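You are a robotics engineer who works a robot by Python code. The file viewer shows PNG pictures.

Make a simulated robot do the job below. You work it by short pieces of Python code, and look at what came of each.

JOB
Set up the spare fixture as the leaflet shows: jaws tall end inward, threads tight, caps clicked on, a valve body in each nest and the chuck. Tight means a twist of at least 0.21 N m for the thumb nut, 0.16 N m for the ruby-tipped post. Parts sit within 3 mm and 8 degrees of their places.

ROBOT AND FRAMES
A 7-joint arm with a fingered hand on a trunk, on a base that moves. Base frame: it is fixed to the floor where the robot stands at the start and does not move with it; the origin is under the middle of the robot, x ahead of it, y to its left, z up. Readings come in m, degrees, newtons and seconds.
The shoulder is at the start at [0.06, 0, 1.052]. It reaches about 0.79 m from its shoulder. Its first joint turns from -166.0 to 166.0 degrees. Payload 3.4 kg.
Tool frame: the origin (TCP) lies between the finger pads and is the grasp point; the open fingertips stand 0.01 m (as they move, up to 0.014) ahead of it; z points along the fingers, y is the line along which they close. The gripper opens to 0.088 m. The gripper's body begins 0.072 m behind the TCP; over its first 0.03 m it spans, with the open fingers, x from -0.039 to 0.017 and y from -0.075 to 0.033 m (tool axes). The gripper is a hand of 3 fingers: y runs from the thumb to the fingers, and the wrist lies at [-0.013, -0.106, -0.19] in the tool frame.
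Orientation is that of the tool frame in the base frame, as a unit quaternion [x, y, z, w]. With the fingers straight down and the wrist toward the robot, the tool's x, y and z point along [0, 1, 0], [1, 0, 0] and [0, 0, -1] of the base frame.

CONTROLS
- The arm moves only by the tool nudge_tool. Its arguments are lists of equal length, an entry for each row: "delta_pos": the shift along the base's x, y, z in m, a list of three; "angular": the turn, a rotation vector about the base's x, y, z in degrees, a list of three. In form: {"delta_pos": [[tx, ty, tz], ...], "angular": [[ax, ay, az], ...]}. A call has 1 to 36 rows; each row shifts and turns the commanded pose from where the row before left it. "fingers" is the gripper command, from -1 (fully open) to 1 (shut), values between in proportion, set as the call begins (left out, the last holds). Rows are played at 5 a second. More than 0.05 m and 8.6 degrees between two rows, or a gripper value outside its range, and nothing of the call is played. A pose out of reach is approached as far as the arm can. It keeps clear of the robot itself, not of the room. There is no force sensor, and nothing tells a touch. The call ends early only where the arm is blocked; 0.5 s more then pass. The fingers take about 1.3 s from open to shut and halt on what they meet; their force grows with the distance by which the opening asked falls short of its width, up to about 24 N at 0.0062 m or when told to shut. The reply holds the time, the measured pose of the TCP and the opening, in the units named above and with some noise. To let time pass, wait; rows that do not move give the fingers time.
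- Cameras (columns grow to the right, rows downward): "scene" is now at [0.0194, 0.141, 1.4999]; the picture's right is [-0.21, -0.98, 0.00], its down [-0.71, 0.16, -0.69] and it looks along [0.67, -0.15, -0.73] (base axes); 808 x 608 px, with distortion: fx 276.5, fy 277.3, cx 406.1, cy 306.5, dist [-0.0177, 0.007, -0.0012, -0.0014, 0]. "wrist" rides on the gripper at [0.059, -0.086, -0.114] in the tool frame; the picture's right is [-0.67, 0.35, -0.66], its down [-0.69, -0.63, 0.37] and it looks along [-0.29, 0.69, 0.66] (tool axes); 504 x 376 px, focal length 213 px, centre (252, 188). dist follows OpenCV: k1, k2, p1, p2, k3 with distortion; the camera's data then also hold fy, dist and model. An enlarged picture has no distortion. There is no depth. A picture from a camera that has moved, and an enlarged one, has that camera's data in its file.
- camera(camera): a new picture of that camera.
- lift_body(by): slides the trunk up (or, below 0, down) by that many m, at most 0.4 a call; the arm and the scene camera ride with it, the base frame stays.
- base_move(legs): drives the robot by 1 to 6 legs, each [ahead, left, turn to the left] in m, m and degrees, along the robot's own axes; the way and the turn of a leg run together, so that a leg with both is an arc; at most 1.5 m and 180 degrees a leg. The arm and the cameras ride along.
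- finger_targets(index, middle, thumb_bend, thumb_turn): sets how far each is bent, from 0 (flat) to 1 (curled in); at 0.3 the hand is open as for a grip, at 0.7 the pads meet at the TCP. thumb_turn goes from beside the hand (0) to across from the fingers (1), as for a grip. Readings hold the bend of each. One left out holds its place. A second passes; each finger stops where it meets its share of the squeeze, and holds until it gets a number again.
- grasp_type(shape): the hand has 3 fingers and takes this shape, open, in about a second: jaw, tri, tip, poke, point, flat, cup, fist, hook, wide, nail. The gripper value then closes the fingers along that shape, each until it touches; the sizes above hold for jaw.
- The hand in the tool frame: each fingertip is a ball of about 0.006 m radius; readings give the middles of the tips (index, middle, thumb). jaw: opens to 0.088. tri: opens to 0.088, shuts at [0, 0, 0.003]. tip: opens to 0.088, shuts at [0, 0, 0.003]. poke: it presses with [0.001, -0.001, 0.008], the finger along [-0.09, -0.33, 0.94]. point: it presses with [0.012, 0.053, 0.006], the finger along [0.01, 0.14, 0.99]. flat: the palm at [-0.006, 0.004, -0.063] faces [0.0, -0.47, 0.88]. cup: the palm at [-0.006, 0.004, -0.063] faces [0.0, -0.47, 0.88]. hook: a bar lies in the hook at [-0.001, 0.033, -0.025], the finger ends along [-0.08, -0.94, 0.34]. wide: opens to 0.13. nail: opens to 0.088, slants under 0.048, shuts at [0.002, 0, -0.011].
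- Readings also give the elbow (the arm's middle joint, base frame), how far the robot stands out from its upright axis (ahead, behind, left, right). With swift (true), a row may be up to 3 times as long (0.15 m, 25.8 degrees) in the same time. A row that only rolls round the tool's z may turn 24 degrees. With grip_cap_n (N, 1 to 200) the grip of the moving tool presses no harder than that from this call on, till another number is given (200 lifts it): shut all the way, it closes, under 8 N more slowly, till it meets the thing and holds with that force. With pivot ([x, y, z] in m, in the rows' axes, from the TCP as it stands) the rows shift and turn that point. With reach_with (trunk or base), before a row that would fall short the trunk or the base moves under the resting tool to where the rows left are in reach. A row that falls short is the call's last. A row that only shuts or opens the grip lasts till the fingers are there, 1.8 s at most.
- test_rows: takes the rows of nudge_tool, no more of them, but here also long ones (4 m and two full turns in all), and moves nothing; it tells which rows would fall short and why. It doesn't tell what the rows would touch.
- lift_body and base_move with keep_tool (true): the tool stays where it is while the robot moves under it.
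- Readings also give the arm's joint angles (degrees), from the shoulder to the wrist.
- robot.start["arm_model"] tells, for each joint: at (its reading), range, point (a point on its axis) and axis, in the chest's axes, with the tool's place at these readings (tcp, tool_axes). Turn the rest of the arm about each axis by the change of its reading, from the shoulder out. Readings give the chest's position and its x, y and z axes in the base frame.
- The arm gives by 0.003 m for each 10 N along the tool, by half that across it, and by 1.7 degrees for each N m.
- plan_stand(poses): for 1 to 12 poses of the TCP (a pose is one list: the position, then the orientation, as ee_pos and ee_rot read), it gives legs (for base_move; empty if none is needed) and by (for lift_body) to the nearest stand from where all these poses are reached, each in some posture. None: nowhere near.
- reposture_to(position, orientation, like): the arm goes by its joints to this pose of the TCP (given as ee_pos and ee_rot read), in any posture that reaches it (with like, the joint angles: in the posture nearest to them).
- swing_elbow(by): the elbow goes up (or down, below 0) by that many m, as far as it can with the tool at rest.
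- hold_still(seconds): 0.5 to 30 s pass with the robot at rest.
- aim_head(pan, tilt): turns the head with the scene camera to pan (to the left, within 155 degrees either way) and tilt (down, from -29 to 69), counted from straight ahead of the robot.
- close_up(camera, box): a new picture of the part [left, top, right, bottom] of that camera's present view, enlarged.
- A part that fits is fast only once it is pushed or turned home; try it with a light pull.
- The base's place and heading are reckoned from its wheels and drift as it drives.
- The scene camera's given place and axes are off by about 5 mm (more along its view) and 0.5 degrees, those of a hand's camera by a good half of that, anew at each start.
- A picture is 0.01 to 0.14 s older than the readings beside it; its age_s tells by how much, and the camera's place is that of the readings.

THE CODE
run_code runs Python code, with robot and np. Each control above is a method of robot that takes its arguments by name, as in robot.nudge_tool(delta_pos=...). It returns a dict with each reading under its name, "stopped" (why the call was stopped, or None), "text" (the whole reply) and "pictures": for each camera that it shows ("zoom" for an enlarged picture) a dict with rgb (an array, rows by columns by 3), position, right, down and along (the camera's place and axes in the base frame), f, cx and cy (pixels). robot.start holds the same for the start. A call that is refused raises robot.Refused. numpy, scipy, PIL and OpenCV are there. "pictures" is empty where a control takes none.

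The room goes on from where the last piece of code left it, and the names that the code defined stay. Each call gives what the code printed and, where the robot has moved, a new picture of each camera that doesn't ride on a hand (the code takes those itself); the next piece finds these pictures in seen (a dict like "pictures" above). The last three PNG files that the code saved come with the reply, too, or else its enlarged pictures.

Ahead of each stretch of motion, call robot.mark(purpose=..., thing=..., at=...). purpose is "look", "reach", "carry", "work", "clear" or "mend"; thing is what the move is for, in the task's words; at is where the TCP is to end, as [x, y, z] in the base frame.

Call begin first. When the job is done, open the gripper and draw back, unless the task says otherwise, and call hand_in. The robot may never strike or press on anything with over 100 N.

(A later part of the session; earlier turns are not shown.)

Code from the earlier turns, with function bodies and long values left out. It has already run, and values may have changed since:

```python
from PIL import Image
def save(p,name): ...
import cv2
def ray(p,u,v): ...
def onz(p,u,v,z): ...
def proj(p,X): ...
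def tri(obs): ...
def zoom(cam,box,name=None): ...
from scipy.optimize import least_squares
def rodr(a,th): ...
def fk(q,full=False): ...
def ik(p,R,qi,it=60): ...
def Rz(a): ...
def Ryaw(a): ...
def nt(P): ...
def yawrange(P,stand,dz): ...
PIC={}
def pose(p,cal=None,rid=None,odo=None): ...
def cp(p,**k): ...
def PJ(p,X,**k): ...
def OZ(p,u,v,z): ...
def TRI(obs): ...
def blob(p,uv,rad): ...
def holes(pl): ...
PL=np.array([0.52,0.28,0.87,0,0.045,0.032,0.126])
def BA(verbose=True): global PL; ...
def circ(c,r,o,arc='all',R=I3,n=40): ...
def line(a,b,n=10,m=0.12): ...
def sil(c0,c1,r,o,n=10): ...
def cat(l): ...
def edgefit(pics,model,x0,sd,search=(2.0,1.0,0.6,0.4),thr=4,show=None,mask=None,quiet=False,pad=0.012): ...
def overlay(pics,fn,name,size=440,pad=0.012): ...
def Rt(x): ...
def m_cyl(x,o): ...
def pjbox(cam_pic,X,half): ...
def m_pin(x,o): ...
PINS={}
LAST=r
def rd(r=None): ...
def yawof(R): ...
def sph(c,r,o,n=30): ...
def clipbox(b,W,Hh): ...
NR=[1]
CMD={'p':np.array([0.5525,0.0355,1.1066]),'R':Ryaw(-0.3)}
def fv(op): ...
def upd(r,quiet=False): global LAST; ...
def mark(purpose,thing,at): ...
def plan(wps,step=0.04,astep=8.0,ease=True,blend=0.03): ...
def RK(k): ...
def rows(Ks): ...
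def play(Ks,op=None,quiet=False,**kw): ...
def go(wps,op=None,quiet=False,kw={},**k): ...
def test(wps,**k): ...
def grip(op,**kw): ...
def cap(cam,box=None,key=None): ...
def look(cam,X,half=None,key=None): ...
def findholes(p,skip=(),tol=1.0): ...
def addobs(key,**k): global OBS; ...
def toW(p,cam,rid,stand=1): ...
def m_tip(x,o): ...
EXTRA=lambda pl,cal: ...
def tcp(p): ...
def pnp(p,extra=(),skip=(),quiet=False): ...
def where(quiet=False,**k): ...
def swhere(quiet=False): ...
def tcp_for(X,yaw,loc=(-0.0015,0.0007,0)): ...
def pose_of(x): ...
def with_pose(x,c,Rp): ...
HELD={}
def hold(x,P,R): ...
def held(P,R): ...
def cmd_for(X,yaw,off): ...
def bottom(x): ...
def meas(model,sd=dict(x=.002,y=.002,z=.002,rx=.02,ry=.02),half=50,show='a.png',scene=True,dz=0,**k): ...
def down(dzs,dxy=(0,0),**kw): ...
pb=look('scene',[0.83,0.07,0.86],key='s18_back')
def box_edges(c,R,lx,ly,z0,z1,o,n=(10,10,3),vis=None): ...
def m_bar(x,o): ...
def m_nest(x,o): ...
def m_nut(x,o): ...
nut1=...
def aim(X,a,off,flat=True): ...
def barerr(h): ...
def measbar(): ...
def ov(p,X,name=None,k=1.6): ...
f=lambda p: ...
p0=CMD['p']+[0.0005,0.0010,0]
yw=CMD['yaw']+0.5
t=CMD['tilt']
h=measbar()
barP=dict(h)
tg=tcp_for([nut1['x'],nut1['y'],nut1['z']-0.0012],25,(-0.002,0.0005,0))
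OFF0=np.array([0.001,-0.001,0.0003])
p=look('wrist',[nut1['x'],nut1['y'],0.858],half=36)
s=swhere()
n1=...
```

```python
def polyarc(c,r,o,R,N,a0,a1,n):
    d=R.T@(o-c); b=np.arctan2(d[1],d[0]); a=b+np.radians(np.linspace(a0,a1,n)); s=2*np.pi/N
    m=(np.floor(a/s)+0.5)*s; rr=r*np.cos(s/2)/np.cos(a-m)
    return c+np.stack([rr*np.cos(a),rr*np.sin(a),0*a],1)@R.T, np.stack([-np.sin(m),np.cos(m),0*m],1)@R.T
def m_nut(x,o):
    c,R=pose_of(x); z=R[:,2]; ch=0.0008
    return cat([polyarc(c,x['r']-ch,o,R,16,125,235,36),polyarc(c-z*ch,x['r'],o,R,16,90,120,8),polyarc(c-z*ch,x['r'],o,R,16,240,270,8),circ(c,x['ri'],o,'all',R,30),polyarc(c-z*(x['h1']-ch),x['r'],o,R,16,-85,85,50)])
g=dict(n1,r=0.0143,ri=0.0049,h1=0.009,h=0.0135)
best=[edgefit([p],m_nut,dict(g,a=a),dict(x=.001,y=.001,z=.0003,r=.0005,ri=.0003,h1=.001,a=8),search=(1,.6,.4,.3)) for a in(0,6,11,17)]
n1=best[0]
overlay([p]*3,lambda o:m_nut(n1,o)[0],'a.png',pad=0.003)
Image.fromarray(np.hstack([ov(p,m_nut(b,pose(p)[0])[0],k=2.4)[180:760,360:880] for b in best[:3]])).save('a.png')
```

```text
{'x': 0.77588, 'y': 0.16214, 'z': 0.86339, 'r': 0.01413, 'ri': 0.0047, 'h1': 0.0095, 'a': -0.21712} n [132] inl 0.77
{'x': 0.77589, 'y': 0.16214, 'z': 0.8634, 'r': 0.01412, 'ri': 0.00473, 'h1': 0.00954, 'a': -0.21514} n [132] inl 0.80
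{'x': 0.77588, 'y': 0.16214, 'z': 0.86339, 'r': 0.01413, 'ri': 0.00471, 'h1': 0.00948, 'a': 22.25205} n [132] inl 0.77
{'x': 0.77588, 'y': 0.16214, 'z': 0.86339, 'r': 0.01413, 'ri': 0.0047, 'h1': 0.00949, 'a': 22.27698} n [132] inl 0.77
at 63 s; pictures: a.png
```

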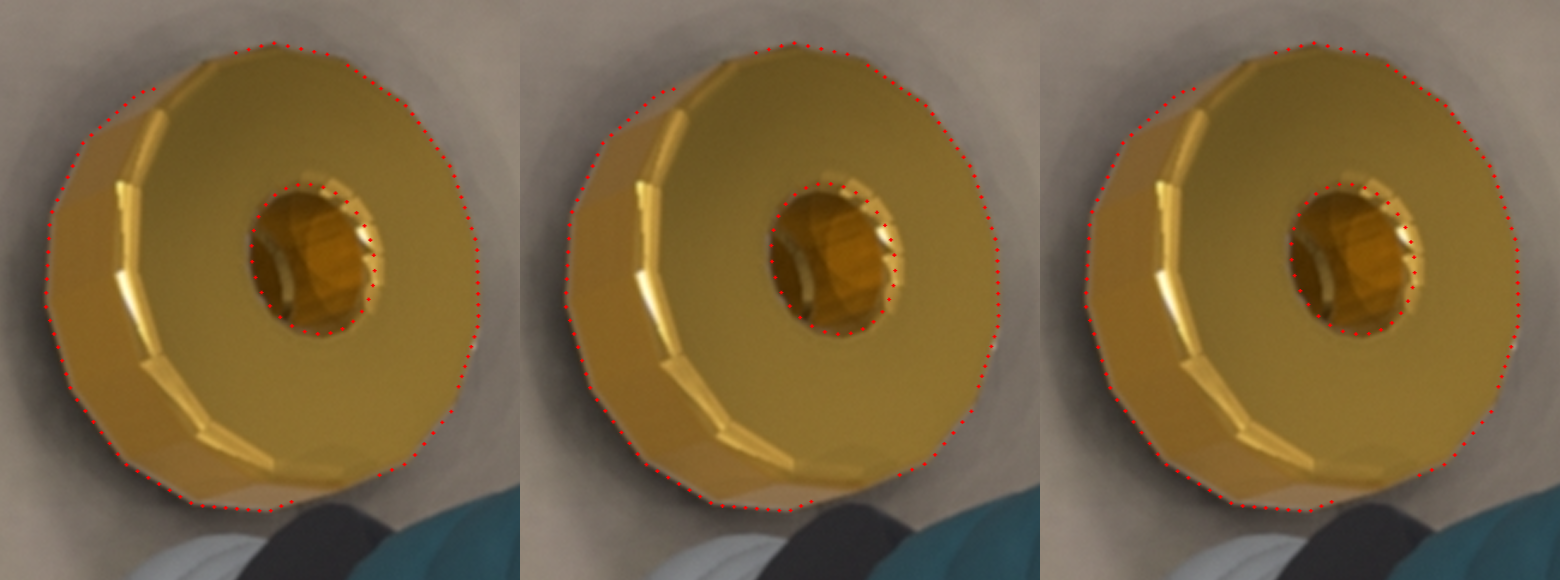

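```python
n1['ri']=0.0049
def pick(model,x,yaw,dz,op,loc=(-0.002,0.0005),sd=dict(x=.003,y=.003,z=0.0007),half=40,tol=0.0022,show='a.png',step=0.01):
    """from hover: descend to part origin z+dz, check, grip"""
    P,R,off=where(True)
    tg=tcp_for([x['x'],x['y'],x['z']+dz],yaw,(loc[0],loc[1],0))
    go([(tg-off-[0,0,max(0,0.0015-off[2])*0.7],yaw)],step=step)
    P,R,off=where()
    p=look('wrist',P,half=half); x2=edgefit([p],model,x,sd,search=(3,2,1,.5),show=show)
    l=R.T@(pose_of(x2)[0]-P); print('loc',l*1e3)
    if np.hypot(l[0]-loc[0],l[1]-loc[1])>tol: print('NOT GRIPPED'); return None
    grip(op); print(LAST['fingertips'])
    P,R,off=where(True); p=look('wrist',P,half=half); h=edgefit([p],model,x2,sd,search=(3,2,1,.5),show=show); hold(h,P,R); return h
h=pick(m_nut,n1,25,-0.0013,0.018,sd=dict(x=.003,y=.003,z=0.0007,a=8))
```

```text
#35 t=64.6 P [0.7735 0.1657 0.8616] yaw 25.0 err mm [0.6 0.  1. ] deg [ 0.02 -0.26  0.01] op 0.0515 q [  6  32  -1  87  36  33 -57] chest z 0.9705 
no holes w35
tcp [0.7739 0.1638 0.8614] off mm [ 1.   -1.87  0.74] deg [ 0.1  -0.38  0.02]
{'x': 0.77571, 'y': 0.1621, 'z': 0.86293, 'a': -0.49386} n [132] inl 0.81
loc [-2.3255  0.9761 -1.5634]
#36 t=66.3 P [0.7735 0.1657 0.8614] yaw 25.0 err mm [0.6 0.  0.8] deg [ 0.02 -0.26  0.01] op 0.0194 q [  6  33  -1  87  36  33 -57] chest z 0.9705 
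[[0.0045, 0.0145, 0.003], [-0.0087, 0.0157, 0.0031], [0.0, -0.0171, 0.0021]]
{'x': 0.77626, 'y': 0.16181, 'z': 0.86256, 'a': -4.70846} n [104] inl 0.63
in hand mm [-2.79  1.36 -1.47]
at 66 s; pictures: scene, a.png
```

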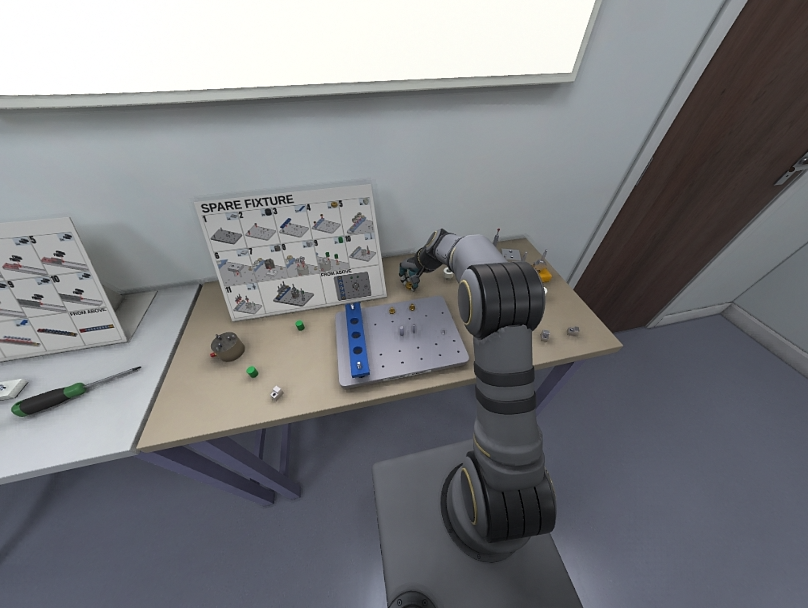

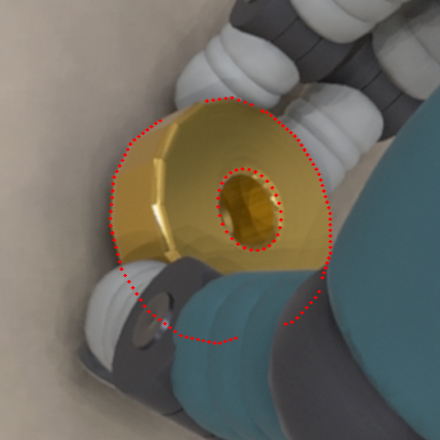

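```python
st=PINS['studF']; X=np.array([st['x'],st['y'],st['z']+0.0137+0.005])
tg=cmd_for(X,112,np.array([0.001,-0.001,0.0003]))
mark('carry','thumb nut',tg)
go([(CMD['p']+[0,0,0.012],25),(CMD['p']+[-0.01,0.005,0.075],33),(tg+[0.003,-0.02,0.02],105),(tg,112)],op=0.013,step=0.035)
print(LAST['fingertips'])
NSD=dict(x=.002,y=.002,z=.002,rx=.02,ry=.02,a=8)
h,P,R,off,ps=meas(m_nut,NSD,half=45,search=(3,2,1,.6,.4))
print('err',(np.array([st['x'],st['y'],st['z']])-bottom(h))*1e3); save(PIC['w%d'%NR[0]],'c.png')
def arc(ax,a0,a1,z0,z1,loc,step=8.0,ease=True):
    n=int(np.ceil(abs(a1-a0)/step))+(1 if ease else 0); w=np.ones(n)
    if ease and n>2: w[0]=w[-1]=.5
    s=np.cumsum(w)/w.sum(); out=[]
    for u in s:
        a=a0+(a1-a0)*u; q=np.r_[ax[:2],0]-Ryaw(a)@np.r_[loc[:2],0]; out.append([q[0],q[1],z0+(z1-z0)*u,a,0,0])
    return np.array(out)
dp,an=rows(arc(X,112,-125,CMD['p'][2]-0.01,CMD['p'][2]-0.01,HELD['c'])); print(robot.test_rows(delta_pos=dp,angular=an)['text'])
```

```text
#37 t=69.5 P [0.6844 0.3351 0.9298] yaw 111.9 err mm [-0.3  0.5  0.6] deg [-0.21 -0.08 -0.09] op 0.0177 q [  -2   44   15   57   26   88 -102] chest z 0.9709 
[[0.0059, 0.0123, 0.0031], [-0.0103, 0.0166, 0.0038], [0.0, -0.0171, 0.0021]]
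w37 holes 4 med 0.02 corr [0.31 0.08 0.2 ] [ 0.    0.04 -0.05]
tcp [0.6854 0.3342 0.9298] off mm [ 0.78 -0.38  0.55] deg [-0.13  0.02  0.12]
{'x': 0.69061, 'y': 0.33625, 'z': 0.93221, 'a': 75.31519, 'rx': -0.06197, 'ry': 0.0186} n [93, 119] inl 0.55
in hand mm [-5.56 -0.04 -2.46]
err [-2.6153  0.4598 -6.4636]
would fall short: row 29, 30, 31 (row 29: joint 6 at its end (1 is at the shoulder); short by 0.001 m and 8.0 degrees; no clear posture reaches the last pose from here; it does with the base 0.1 m ahead and 0.0 to the left; it does with the tool turned by [17.0, -24.0, 0.0] degrees about the base axes; with reach_with the robot looks for a place from which the rows are in reach)
fingertips at the last pose, as now bent (base frame): [[0.759, 0.07, 0.917], [0.746, 0.081, 0.916], [0.779, 0.092, 0.918]]
at 70 s; pictures: scene, a.png, c.png
```

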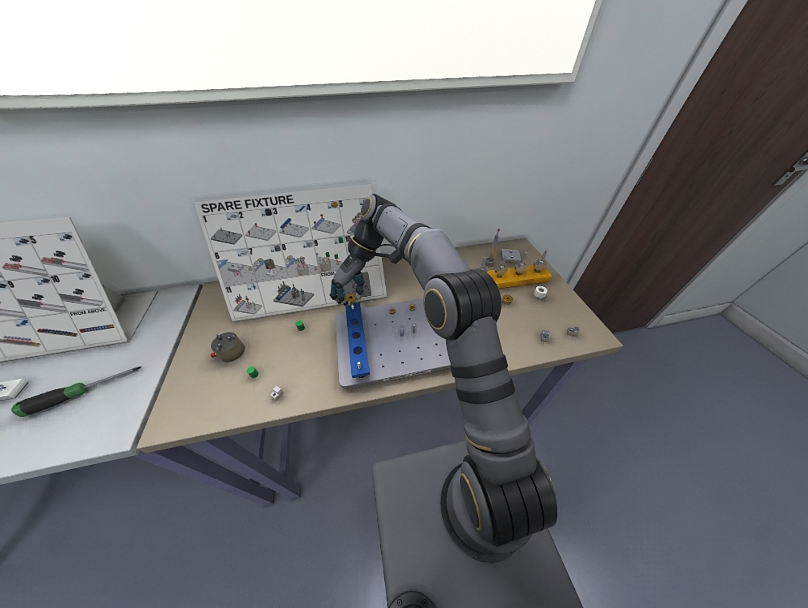

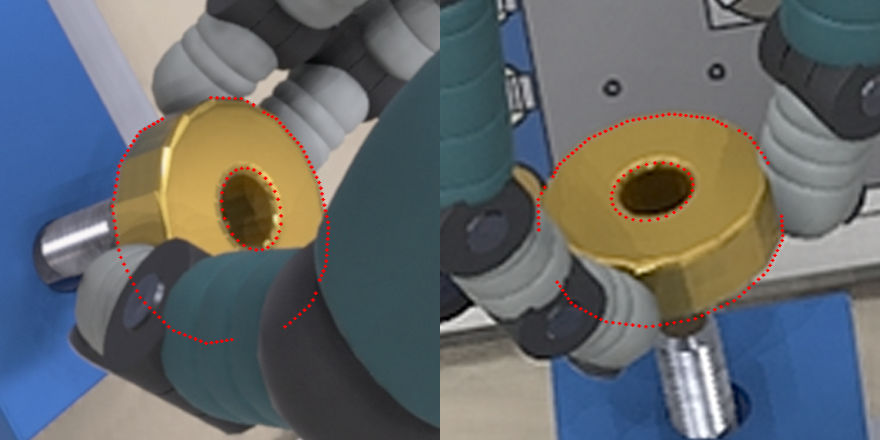

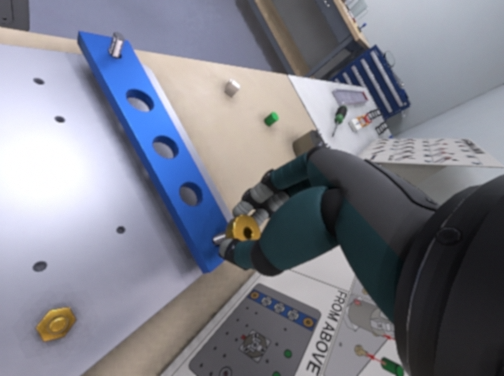

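```python
def colmask(fn,rad=0.0010):
    def m(p,X,uv):
        g=fn(p['rgb'].astype(float)).astype(np.uint8); k=max(2,int(rad*p['f']/np.linalg.norm(X.mean(0)-pose(p)[0])))
        g=cv2.morphologyEx(g,cv2.MORPH_OPEN,np.ones((3,3),np.uint8)); g=cv2.dilate(g,cv2.getStructuringElement(cv2.MORPH_ELLIPSE,(2*k+1,2*k+1)))
        i=np.clip(np.round(uv).astype(int),0,[g.shape[1]-1,g.shape[0]-1]); return g[i[:,1],i[:,0]]>0
    return m
brass=colmask(lambda c:(c[...,0]-c[...,2])/(c[...,0]+8)>0.38)
def m_nut(x,o):
    c,R=pose_of(x); z=R[:,2]; ch=0.0008
    return cat([polyarc(c,x['r']-ch,o,R,16,125,235,36),polyarc(c-z*ch,x['r'],o,R,16,90,120,8),polyarc(c-z*ch,x['r'],o,R,16,240,270,8),
      circ(c,x['ri'],o,(-80,80),R,24),circ(c-z*x['ci'],x['ri']-x['ci'],o,(110,250),R,24),polyarc(c-z*(x['h1']-ch),x['r'],o,R,16,-85,85,50),polyarc(c,x['r']-ch,o,R,16,-80,80,30)])
pw34=p
g=edgefit([p,pb,PIC['s0_back']],m_nut,dict(n1,ci=0.0007,ri=0.0048,z=0.8638),dict(x=.001,y=.001,z=.001,r=.0005,ri=.0003,h1=.001,a=8,ci=.0003),search=(1,.6,.4,.3),show='b.png',pad=0.004)
HELD['x'].update(ci=g['ci'],ri=g['ri'],h1=g['h1'],r=g['r'])
def fitnut(ps,x0,sd=NSD,show='a.png'):
    best=None
    for da in(0,7.5,-7.5):
        x=edgefit(ps,m_nut,dict(x0,a=x0['a']+da),sd,search=(1.5,1,.6,.4,.3),mask=brass,quiet=True)
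        if best is None or SC[0]>best[0]: best=(SC[0],x)
    return edgefit(ps,m_nut,best[1],sd,search=(.4,.3),mask=brass,show=show,pad=0.006)
SC=[0]
_ls=least_squares
def least_squares(f,x0,**k):
    s=_ls(f,x0,**k); SC[0]=float(np.sum(np.exp(-0.5*s.fun**2))); return s
h=fitnut(ps,dict(h,**{k:g[k] for k in('ci','ri','h1','r')}),dict(NSD,rx=.05,ry=.05)); hold(h,P,R)
print('err',(np.array([st['x'],st['y'],st['z']])-bottom(h))*1e3)
```

```text
{'x': 0.77595, 'y': 0.16232, 'z': 0.86275, 'r': 0.01451, 'ri': 0.00439, 'h1': 0.00823, 'a': 0.21886, 'ci': 9e-05} n [152, 155, 156] inl 0.69
{'x': 0.69061, 'y': 0.33573, 'z': 0.93208, 'a': 77.69149, 'rx': -0.04378, 'ry': 0.02807} n [85, 116] inl 0.71
in hand mm [-5.36 -0.52 -2.33]
err [-2.4832  0.7322 -6.3199]
at 70 s; pictures: b.png, a.png
```

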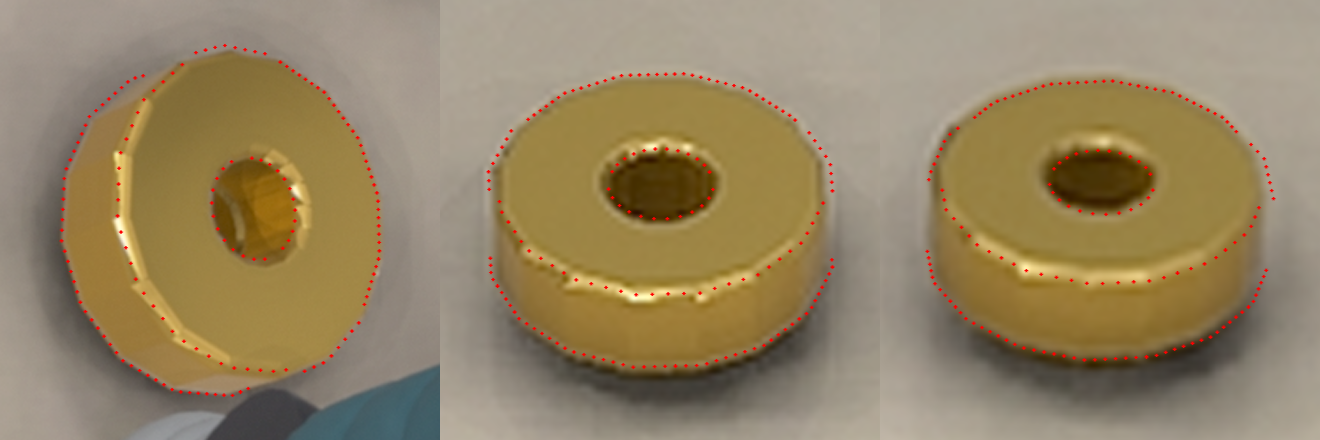

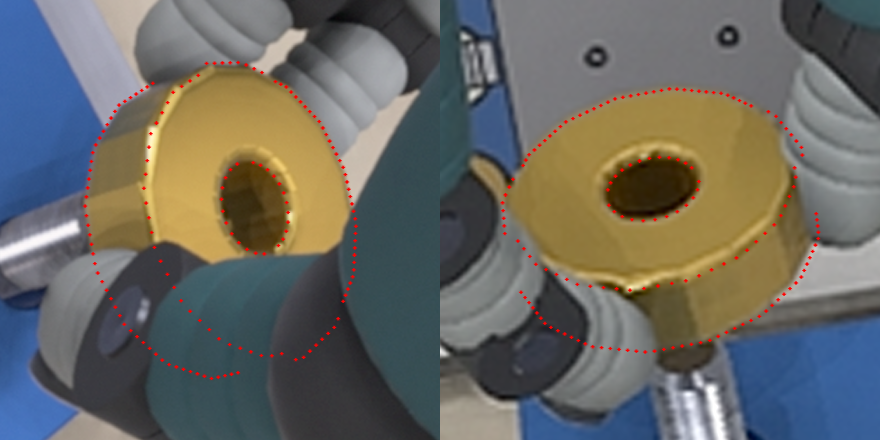

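```python
def m_nut(x,o):
    c,R=pose_of(x); z=R[:,2]; ch=0.0008
    return cat([polyarc(c,x['r']-ch,o,R,16,125,235,36),polyarc(c-z*ch,x['r'],o,R,16,90,120,8),polyarc(c-z*ch,x['r'],o,R,16,240,270,8),
      circ(c,x['ri'],o,(-80,80),R,24),circ(c-z*x['ci'],x['ri']-x['ci'],o,(120,240),R,24),polyarc(c-z*(x['h1']-ch),x['r'],o,R,16,-85,85,50)])
g=edgefit([pw34],m_nut,dict(n1,ci=0.0008,ri=0.0049,r=0.014),dict(x=.001,y=.001,z=.0002,r=.0005,ri=.0003,h1=.001,a=8),search=(1,.6,.4,.3),show='b.png',pad=0.004)
NUT={k:g[k] for k in('ci','ri','h1','r')}; NUT['h']=0.0137
h=fitnut(ps,dict(h,**NUT),dict(NSD,rx=.05,ry=.05)); hold(h,P,R)
e=np.array([st['x'],st['y'],st['z']])-bottom(h); print('err',e*1e3)
go([(CMD['p']+e+[0,0,0.0015],None)])
def measnut(show='a.png',sd=dict(NSD,rx=.04,ry=.04),x0=None,scene=True):
    P,R,off=where(); ps=[look('wrist',P,half=45)]
    if scene: swhere(True); ps.append(look('scene',P))
    h=fitnut(ps,held(P,R) if x0 is None else x0,sd,show); hold(h,P,R); print('err',np.round((np.array([st['x'],st['y'],st['z']])-bottom(h))*1e3,2),'top above bar %.2f'%((h['z']-barP['z'])*1e3),'rel a %.1f'%((h['a']-yawof(R))%22.5)); return h,P,R,off,ps
h,P,R,off,ps=measnut('c.png')
```

```text
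{'x': 0.776, 'y': 0.16214, 'z': 0.86339, 'r': 0.01407, 'ri': 0.00497, 'h1': 0.00981, 'a': -0.14123} n [126] inl 0.86
{'x': 0.69076, 'y': 0.33609, 'z': 0.93262, 'a': 78.49391, 'rx': -0.07522, 'ry': 0.04634} n [70, 100] inl 0.64
in hand mm [-5.64 -0.25 -2.87]
err [-2.3781  0.8145 -6.6929]
#38 t=70.3 P [0.683  0.3357 0.9234] yaw 111.9 err mm [ 0.7  0.3 -0.6] deg [-0.21 -0.08 -0.09] op 0.0176 q [  -2   43   15   58   26   86 -103] chest z 0.9709 
w38 holes 4 med 0.03 corr [ 1.22 -0.37 -0.37] [-0.03 -0.05  0.03]
tcp [0.6837 0.335  0.9241] off mm [ 1.39 -0.42  0.05] deg [-0.08  0.03  0.08]
{'x': 0.68881, 'y': 0.33683, 'z': 0.92681, 'a': 75.19814, 'rx': -0.06981, 'ry': 0.02481} n [64, 96] inl 0.64
in hand mm [-5.46 -0.21 -2.75]
err [-0.73  0.   -0.87] top above bar 31.99 rel a 8.1
at 70 s; pictures: scene, b.png, a.png, c.png
```

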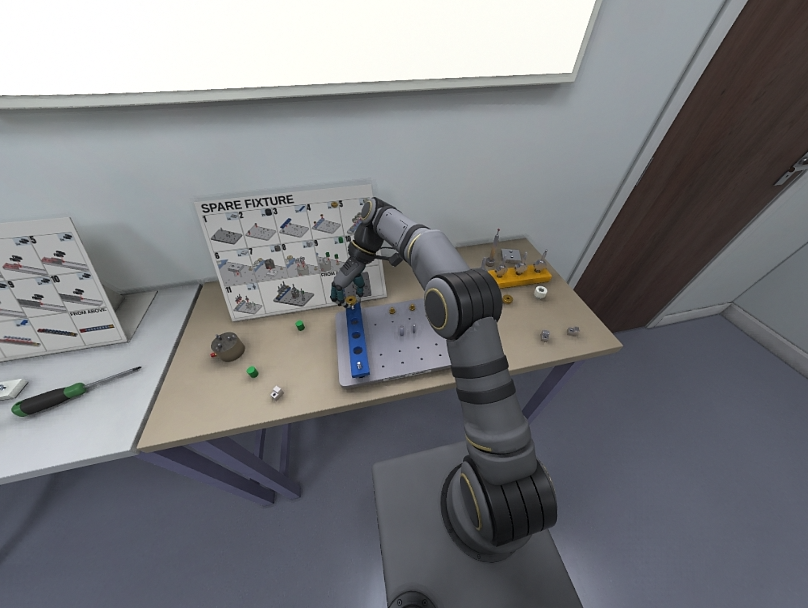

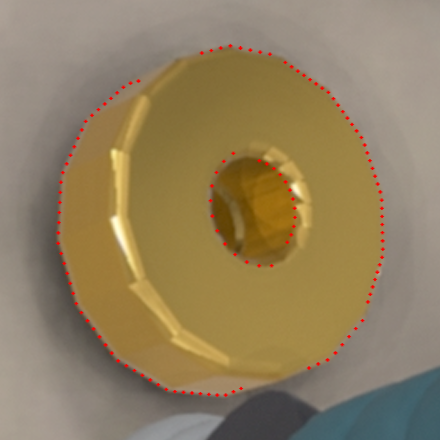

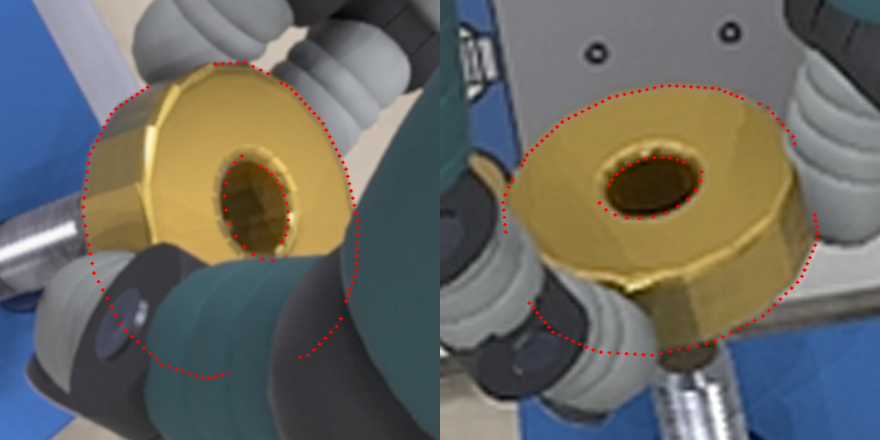

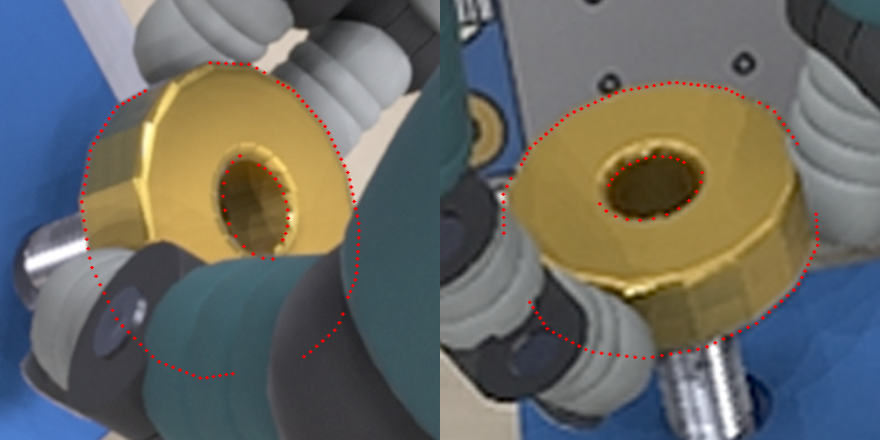

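```python
down([0.0005,0.002,0.0035,0.005],(-0.0009,-0.0003))
h,P,R,off,ps=measnut()
```

```text
#39 t=71.5 P [0.6831 0.3354 0.9199] yaw 111.9 err mm [1.7 0.3 0.9] deg [-0.25  0.03 -0.09] op 0.0175 q [  -1   43   15   59   26   86 -103] chest z 0.9709 
w39 holes 4 med 0.05 corr [0.72 0.31 0.97] [0.02 0.09 0.03]
tcp [0.6832 0.3351 0.9195] off mm [1.86 0.03 0.51] deg [-0.01  0.07  0.07]
{'x': 0.68797, 'y': 0.3364, 'z': 0.92215, 'a': 74.78709, 'rx': -0.05396, 'ry': 0.01742} n [64, 85] inl 0.71
in hand mm [-4.86 -0.58 -2.62]
err [0.01 0.22 3.81] top above bar 27.33 rel a 7.7
at 72 s; pictures: scene, a.png
```

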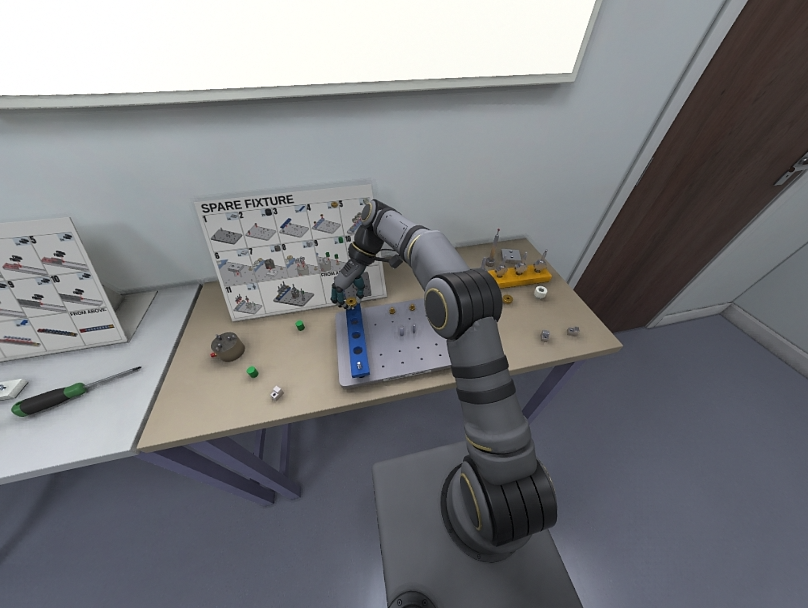

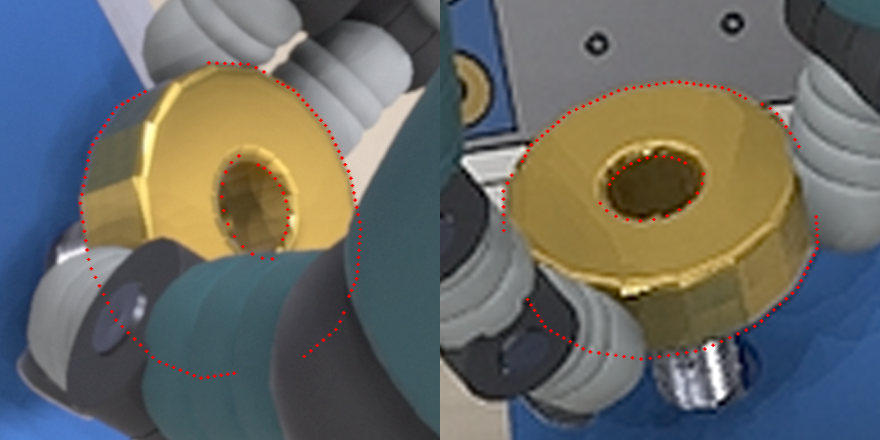

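```python
for i in range(4):
    zp=h['z']
    down([0.0015,0.0035])
    h,P,R,off,ps=measnut()
    if zp-h['z']<0.0024 or h['z']-barP['z']<0.0165: break
```

```text
#40 t=72.5 P [0.6828 0.3345 0.9159] yaw 111.9 err mm [ 1.4 -0.6  0.4] deg [-0.21 -0.08 -0.09] op 0.0173 q [  -1   43   15   60   26   85 -104] chest z 0.9709 
w40 holes 4 med 0.05 corr [ 0.2  -0.2  -0.43] [-0.02  0.05 -0.03]
tcp [0.6829 0.3348 0.9153] off mm [ 1.54 -0.32 -0.18] deg [-0.19 -0.01  0.06]
{'x': 0.68759, 'y': 0.33585, 'z': 0.91809, 'a': 74.3914, 'rx': -0.05121, 'ry': 0.01652} n [62, 87] inl 0.68
in hand mm [-4.73 -0.76 -2.76]
err [0.38 0.73 7.87] top above bar 23.27 rel a 7.3
#41 t=73.5 P [0.6832 0.335  0.9123] yaw 111.9 err mm [ 1.8 -0.1  0.3] deg [-0.15  0.07 -0.09] op 0.0186 q [  -1   44   15   60   26   84 -104] chest z 0.9709 
w41 holes 4 med 0.03 corr [-0.02 -0.08  0.32] [0.   0.04 0.05]
tcp [0.6827 0.3353 0.9115] off mm [ 1.31  0.2  -0.48] deg [-0.14  0.11  0.06]
{'x': 0.68729, 'y': 0.33598, 'z': 0.91476, 'a': 73.50131, 'rx': -0.03233, 'ry': -0.01117} n [65, 83] inl 0.64
in hand mm [-4.51 -1.09 -3.23]
err [ 0.3   0.34 11.22] top above bar 19.93 rel a 6.4
#42 t=74.6 P [0.6832 0.3352 0.9109] yaw 111.8 err mm [1.8 0.1 2.4] deg [-0.11 -0.04 -0.21] op 0.0172 q [  -1   44   15   60   26   84 -104] chest z 0.9709 
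w42 holes 4 med 0.04 corr [ 0.55  0.61 -1.1 ] [ 0.01  0.04 -0.  ]
tcp [0.6829 0.3353 0.9111] off mm [1.5  0.18 2.57] deg [-0.08 -0.05  0.  ]
{'x': 0.68723, 'y': 0.33614, 'z': 0.91478, 'a': 73.70705, 'rx': -0.03817, 'ry': -0.01351} n [65, 85] inl 0.65
in hand mm [-4.35 -0.82 -3.69]
err [ 0.33  0.26 11.19] top above bar 19.96 rel a 6.7
at 75 s; pictures: scene, a.png
```

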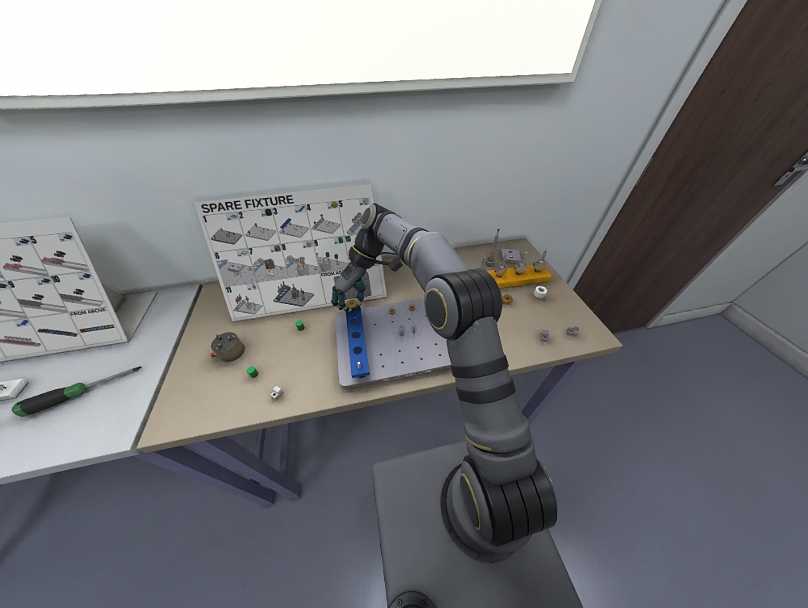

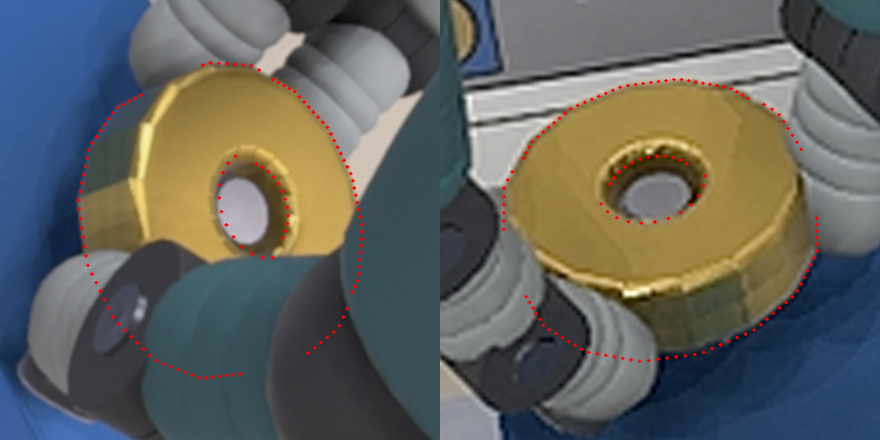

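```python
mark('work','thumb nut',CMD['p'])
def turn(a1,dz,offm=(0.0012,-0.0006),loc=None,step=8.2,**kw):
    loc=HELD['c'] if loc is None else loc
    ax=np.array([st['x'],st['y']])-offm
    K=arc(ax,CMD['yaw'],a1,CMD['p'][2],CMD['p'][2]+dz,loc,step)
    q0_=np.r_[ax,0]-Ryaw(CMD['yaw'])@np.r_[loc[:2],0]; d=CMD['p'][:2]-q0_[:2]
    K[:,:2]+=d*np.clip(1-np.arange(1,len(K)+1)/4,0,1)[:,None]
    return play(K,**kw)
turn(20,-0.0007)
print(LAST['fingertips'])
h,P,R,off,ps=measnut(scene=True)
```

```text
#43 t=77.8 P [0.6883 0.3419 0.9114] yaw 20.3 err mm [2.4 1.  3.6] deg [ 0.16 -0.2   0.31] op 0.0173 q [-29  14 -10 104   6  25  -5] chest z 0.9726 
[[0.0035, 0.0122, 0.0024], [-0.0087, 0.0149, 0.0032], [0.0004, -0.018, 0.0023]]
w43 holes 1 med 0.00 corr [-0.82 -0.36 -0.06] [-0.01  0.03 -0.02]
tcp [0.6869 0.3411 0.9102] off mm [1.07 0.28 2.43] deg [ 0.12 -0.14  0.42]
{'x': 0.68756, 'y': 0.33569, 'z': 0.91429, 'a': -18.10243, 'rx': 0.02217, 'ry': 0.03273} n [70, 32] inl 0.87
in hand mm [-5.32 -1.26 -4.05]
err [ 0.63 -0.12 11.68] top above bar 19.47 rel a 6.5
at 78 s; pictures: scene, a.png
```

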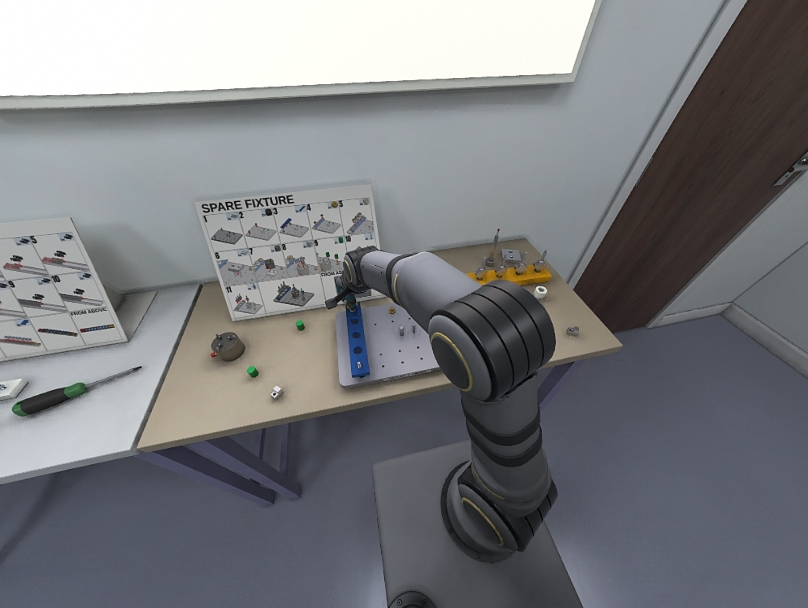

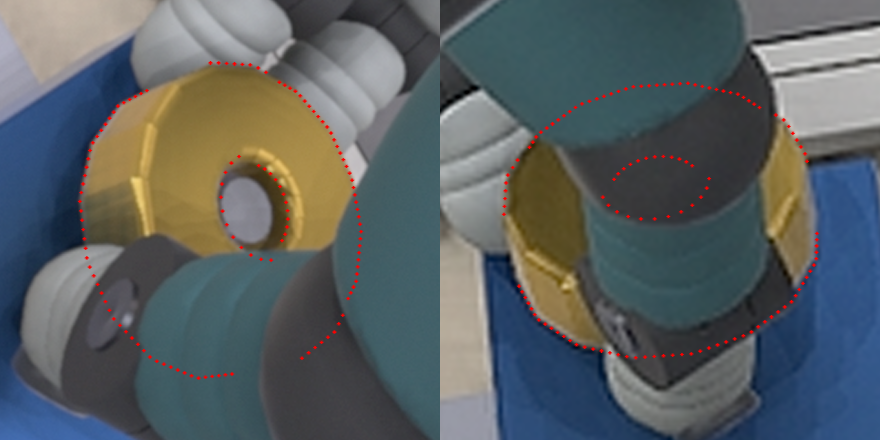

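```python
prev=ps[0]
turn(-96,-0.0005,loc=np.array([-0.005,-0.001,0]))
print(LAST['fingertips'])
h,P,R,off,ps=measnut(scene=True)
Image.fromarray(np.hstack([prev['rgb'],ps[0]['rgb']])).save('b.png')
```

```text
#44 t=81.6 P [0.6932 0.3346 0.911 ] yaw -95.8 err mm [ 1.8 -0.4  3.7] deg [-0.41 -0.4   0.21] op 0.0173 q [-47  58 -41  43   0 103 113] chest z 0.9717 
[[0.005, 0.0119, 0.0039], [-0.0095, 0.015, 0.0032], [-0.0003, -0.0165, 0.0024]]
no holes w44
tcp [0.6924 0.3345 0.9103] off mm [ 0.96 -0.41  3.03] deg [-0.34 -0.37  0.16]
{'x': 0.6873, 'y': 0.33527, 'z': 0.91476, 'a': -139.53454, 'rx': 0.08727, 'ry': 0.04247} n [68, 84] inl 0.62
in hand mm [-5.09 -0.18 -4.45]
err [ 1.03 -0.59 11.16] top above bar 19.93 rel a 1.3
at 82 s; pictures: scene, a.png, b.png
```

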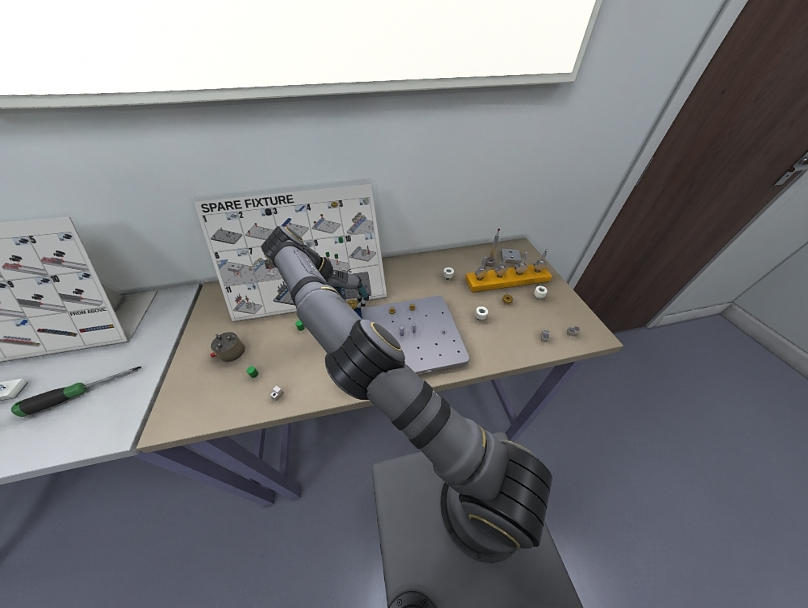

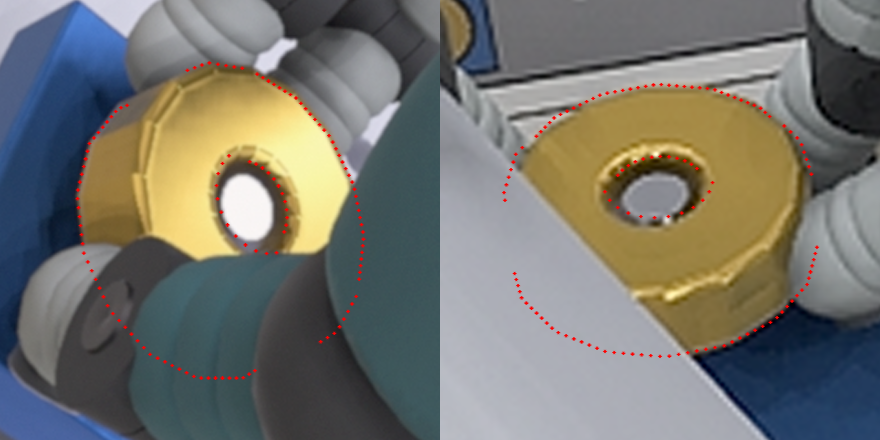

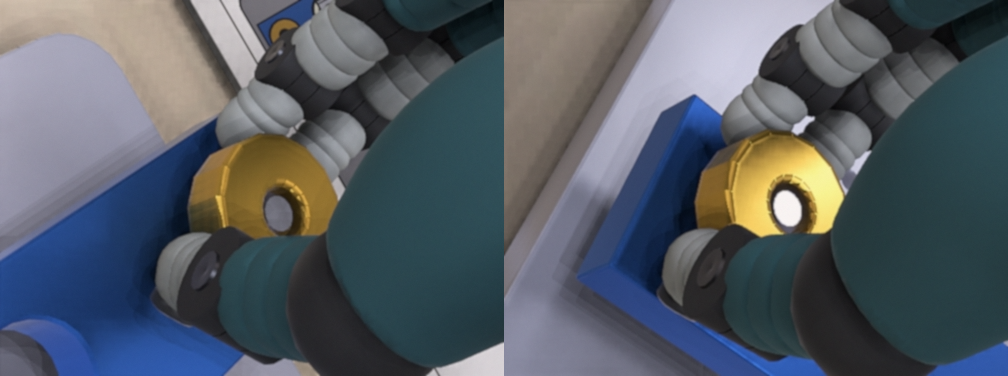

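```python
OFFM=np.array([0.0012,-0.0005]); LOCN=np.array([-0.002,0.0,0])
def windback(a1,z,op=0.042,step=20):
    ax=np.array([st['x'],st['y']])-OFFM
    K=arc(ax,CMD['yaw'],a1,CMD['p'][2],z,LOCN,step); K[:,2]=np.minimum(1,np.arange(1,len(K)+1)/3)*(z-CMD['p'][2])+CMD['p'][2]
    K=np.vstack([np.r_[CMD['p'],CMD['yaw'],0,0],K])
    try: return play(K,op=op)
    except robot.Refused as e:
        print('refused',e); return play(K,op=op,swift=True)
dp,an=rows(arc(X,-96,135,CMD['p'][2],CMD['p'][2],LOCN)); print(robot.test_rows(delta_pos=dp,angular=an)['text'])
windback(116,0.9115)
def nutz(show='a.png',z0=None,a0=None):
    P,R,off=where(); swhere(True); c=np.array([st['x'],st['y'],z0 or h['z']]); ps=[look('wrist',c-[0,0,0.003],half=34),look('scene',c)]
    x=dict(h,x=c[0],y=c[1],z=c[2],rx=0,ry=0)
    if a0 is not None: x['a']=a0
    x=fitnut(ps,x,dict(x=.0004,y=.0004,z=.002,a=8),show); print('top above bar %.2f'%((x['z']-barP['z'])*1e3),'a mod %.1f'%(x['a']%22.5),'loc',np.round(R.T@(pose_of(x)[0]-P)*1e3,2)); return x,P,R,off,ps
h,P,R,off,ps=nutz(); save(ps[0],'b.png')
```

```text
every row is in reach
fingertips at the last pose, as now bent (base frame): [[0.75, 0.094, 0.905], [0.762, 0.103, 0.905], [0.767, 0.07, 0.906]]
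refused row 2 steps farther than a row can; nothing moved
#45 t=85.8 P [0.6857 0.3345 0.9127] yaw 116.2 err mm [ 0.9 -1.   1.2] deg [-0.02 -0.26  0.15] op 0.0421 q [  -2   47   16   55   24   88 -106] chest z 0.9716 
w45 holes 4 med 0.05 corr [ 1.15  1.49 -0.16] [ 0.03  0.07 -0.04]
tcp [0.6864 0.3351 0.9115] off mm [ 1.67 -0.45 -0.01] deg [ 0.06 -0.14  0.17]
{'x': 0.68724, 'y': 0.33575, 'z': 0.91424, 'a': -136.24124} n [107, 93] inl 0.57
top above bar 19.42 a mod 21.3 loc [-1.05  0.26 -2.75]
at 86 s; pictures: scene, a.png, b.png
```

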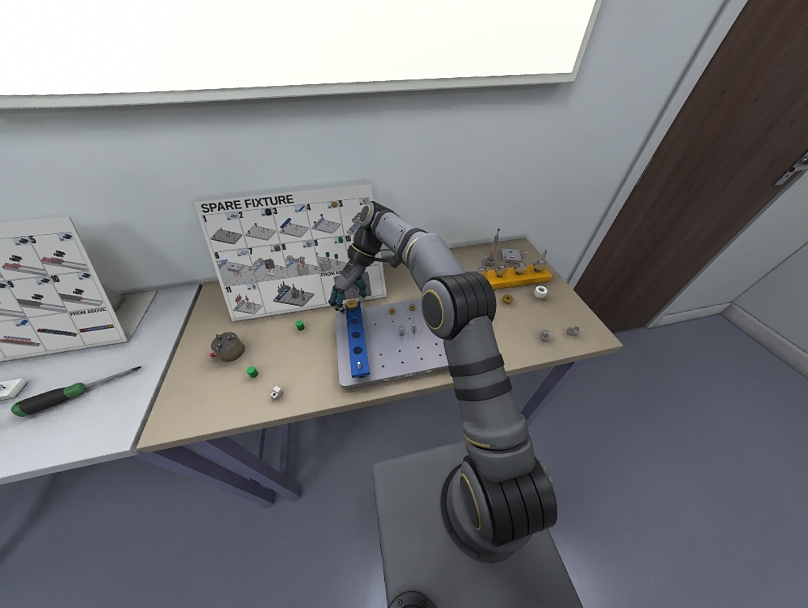

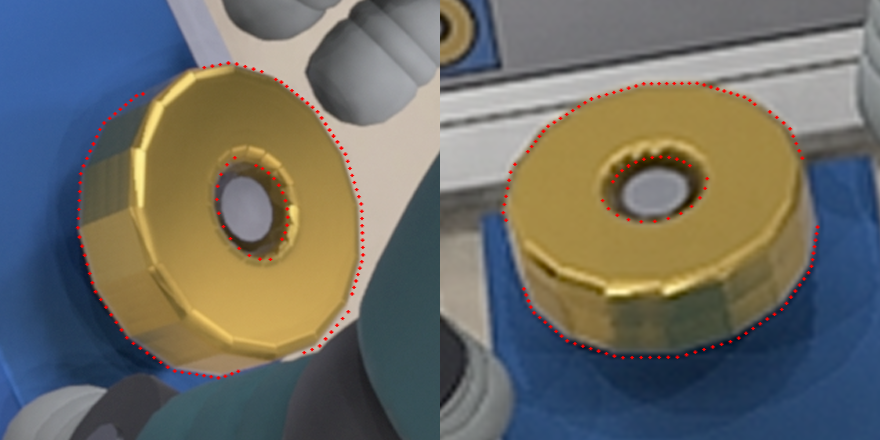

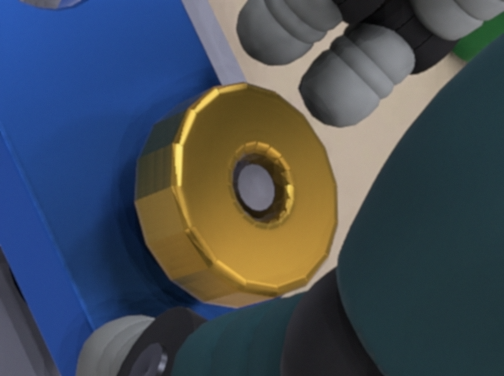

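```python
def stroke(a1,dz,op=0.014,step=13):
    ax=np.array([st['x'],st['y']])-OFFM
    K=arc(ax,CMD['yaw'],a1,CMD['p'][2],CMD['p'][2]+dz,LOCN,step)
    K=np.vstack([np.r_[CMD['p'],CMD['yaw'],0,0],K])
    return play(K,op=op,swift=True)
def windback(a1,z,op=0.042,step=20):
    ax=np.array([st['x'],st['y']])-OFFM
    K=arc(ax,CMD['yaw'],a1,CMD['p'][2],z,LOCN,step); K[:,2]=np.minimum(1,np.arange(1,len(K)+1)/3)*(z-CMD['p'][2])+CMD['p'][2]
    return play(np.vstack([np.r_[CMD['p'],CMD['yaw'],0,0],K]),op=op,swift=True)
grip(0.014); print(LAST['fingertips']); P,R,off=where(); g0=look('wrist',P,half=40)
ax=np.array([st['x'],st['y']])-OFFM
play(arc(ax,CMD['yaw'],-99,CMD['p'][2],CMD['p'][2]-0.002,LOCN,13),swift=True)
print(LAST['fingertips']); P,R,off=where(); g1=look('wrist',P,half=40)
Image.fromarray(np.hstack([g0['rgb'],g1['rgb']])).save('c.png')
windback(126,0.9108)
h,P,R,off,ps=nutz(a0=h['a']-215); save(ps[0],'b.png')
```

```text
#46 t=87.3 P [0.6854 0.3344 0.9123] yaw 116.0 err mm [ 0.7 -1.1  0.8] deg [-0.06 -0.15  0.04] op 0.0187 q [  -2   47   16   55   24   88 -106] chest z 0.9716 
[[0.0055, 0.0148, 0.0031], [-0.0102, 0.0152, 0.0034], [-0.0005, -0.0155, 0.0025]]
w46 holes 4 med 0.04 corr [ 1.27  1.58 -0.02] [ 0.03  0.06 -0.05]
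tcp [0.6862 0.335  0.9112] off mm [ 1.5  -0.5  -0.34] deg [ 0.03 -0.09  0.05]
#47 t=91.4 P [0.6911 0.3363 0.9102] yaw -98.9 err mm [2.6 0.2 0.7] deg [-0.23 -0.02  0.15] op 0.019 q [-46  59 -41  40   1 106 116] chest z 0.9722 
[[0.0047, 0.0149, 0.003], [-0.0103, 0.017, 0.0035], [-0.0005, -0.0155, 0.0025]]
no holes w47
tcp [0.689  0.3345 0.9114] off mm [ 0.51 -1.59  1.93] deg [-0.24 -0.07  0.18]
#48 t=95.9 P [0.6862 0.3342 0.9118] yaw 125.9 err mm [ 1.3 -1.   1. ] deg [ 0.1   0.05 -0.06] op 0.0407 q [  -3   53   17   44   21   97 -110] chest z 0.9721 
w48 holes 6 med 0.03 corr [ 0.76 -0.6  -0.27] [-0.02  0.05  0.  ]
tcp [0.6871 0.3349 0.9109] off mm [ 2.17 -0.29  0.09] deg [0.03 0.08 0.03]
{'x': 0.68725, 'y': 0.33576, 'z': 0.91355, 'a': -352.70662} n [111, 96] inl 0.57
top above bar 18.73 a mod 7.3 loc [-0.62  0.61 -2.66]
at 96 s; pictures: scene, c.png, a.png, b.png
```

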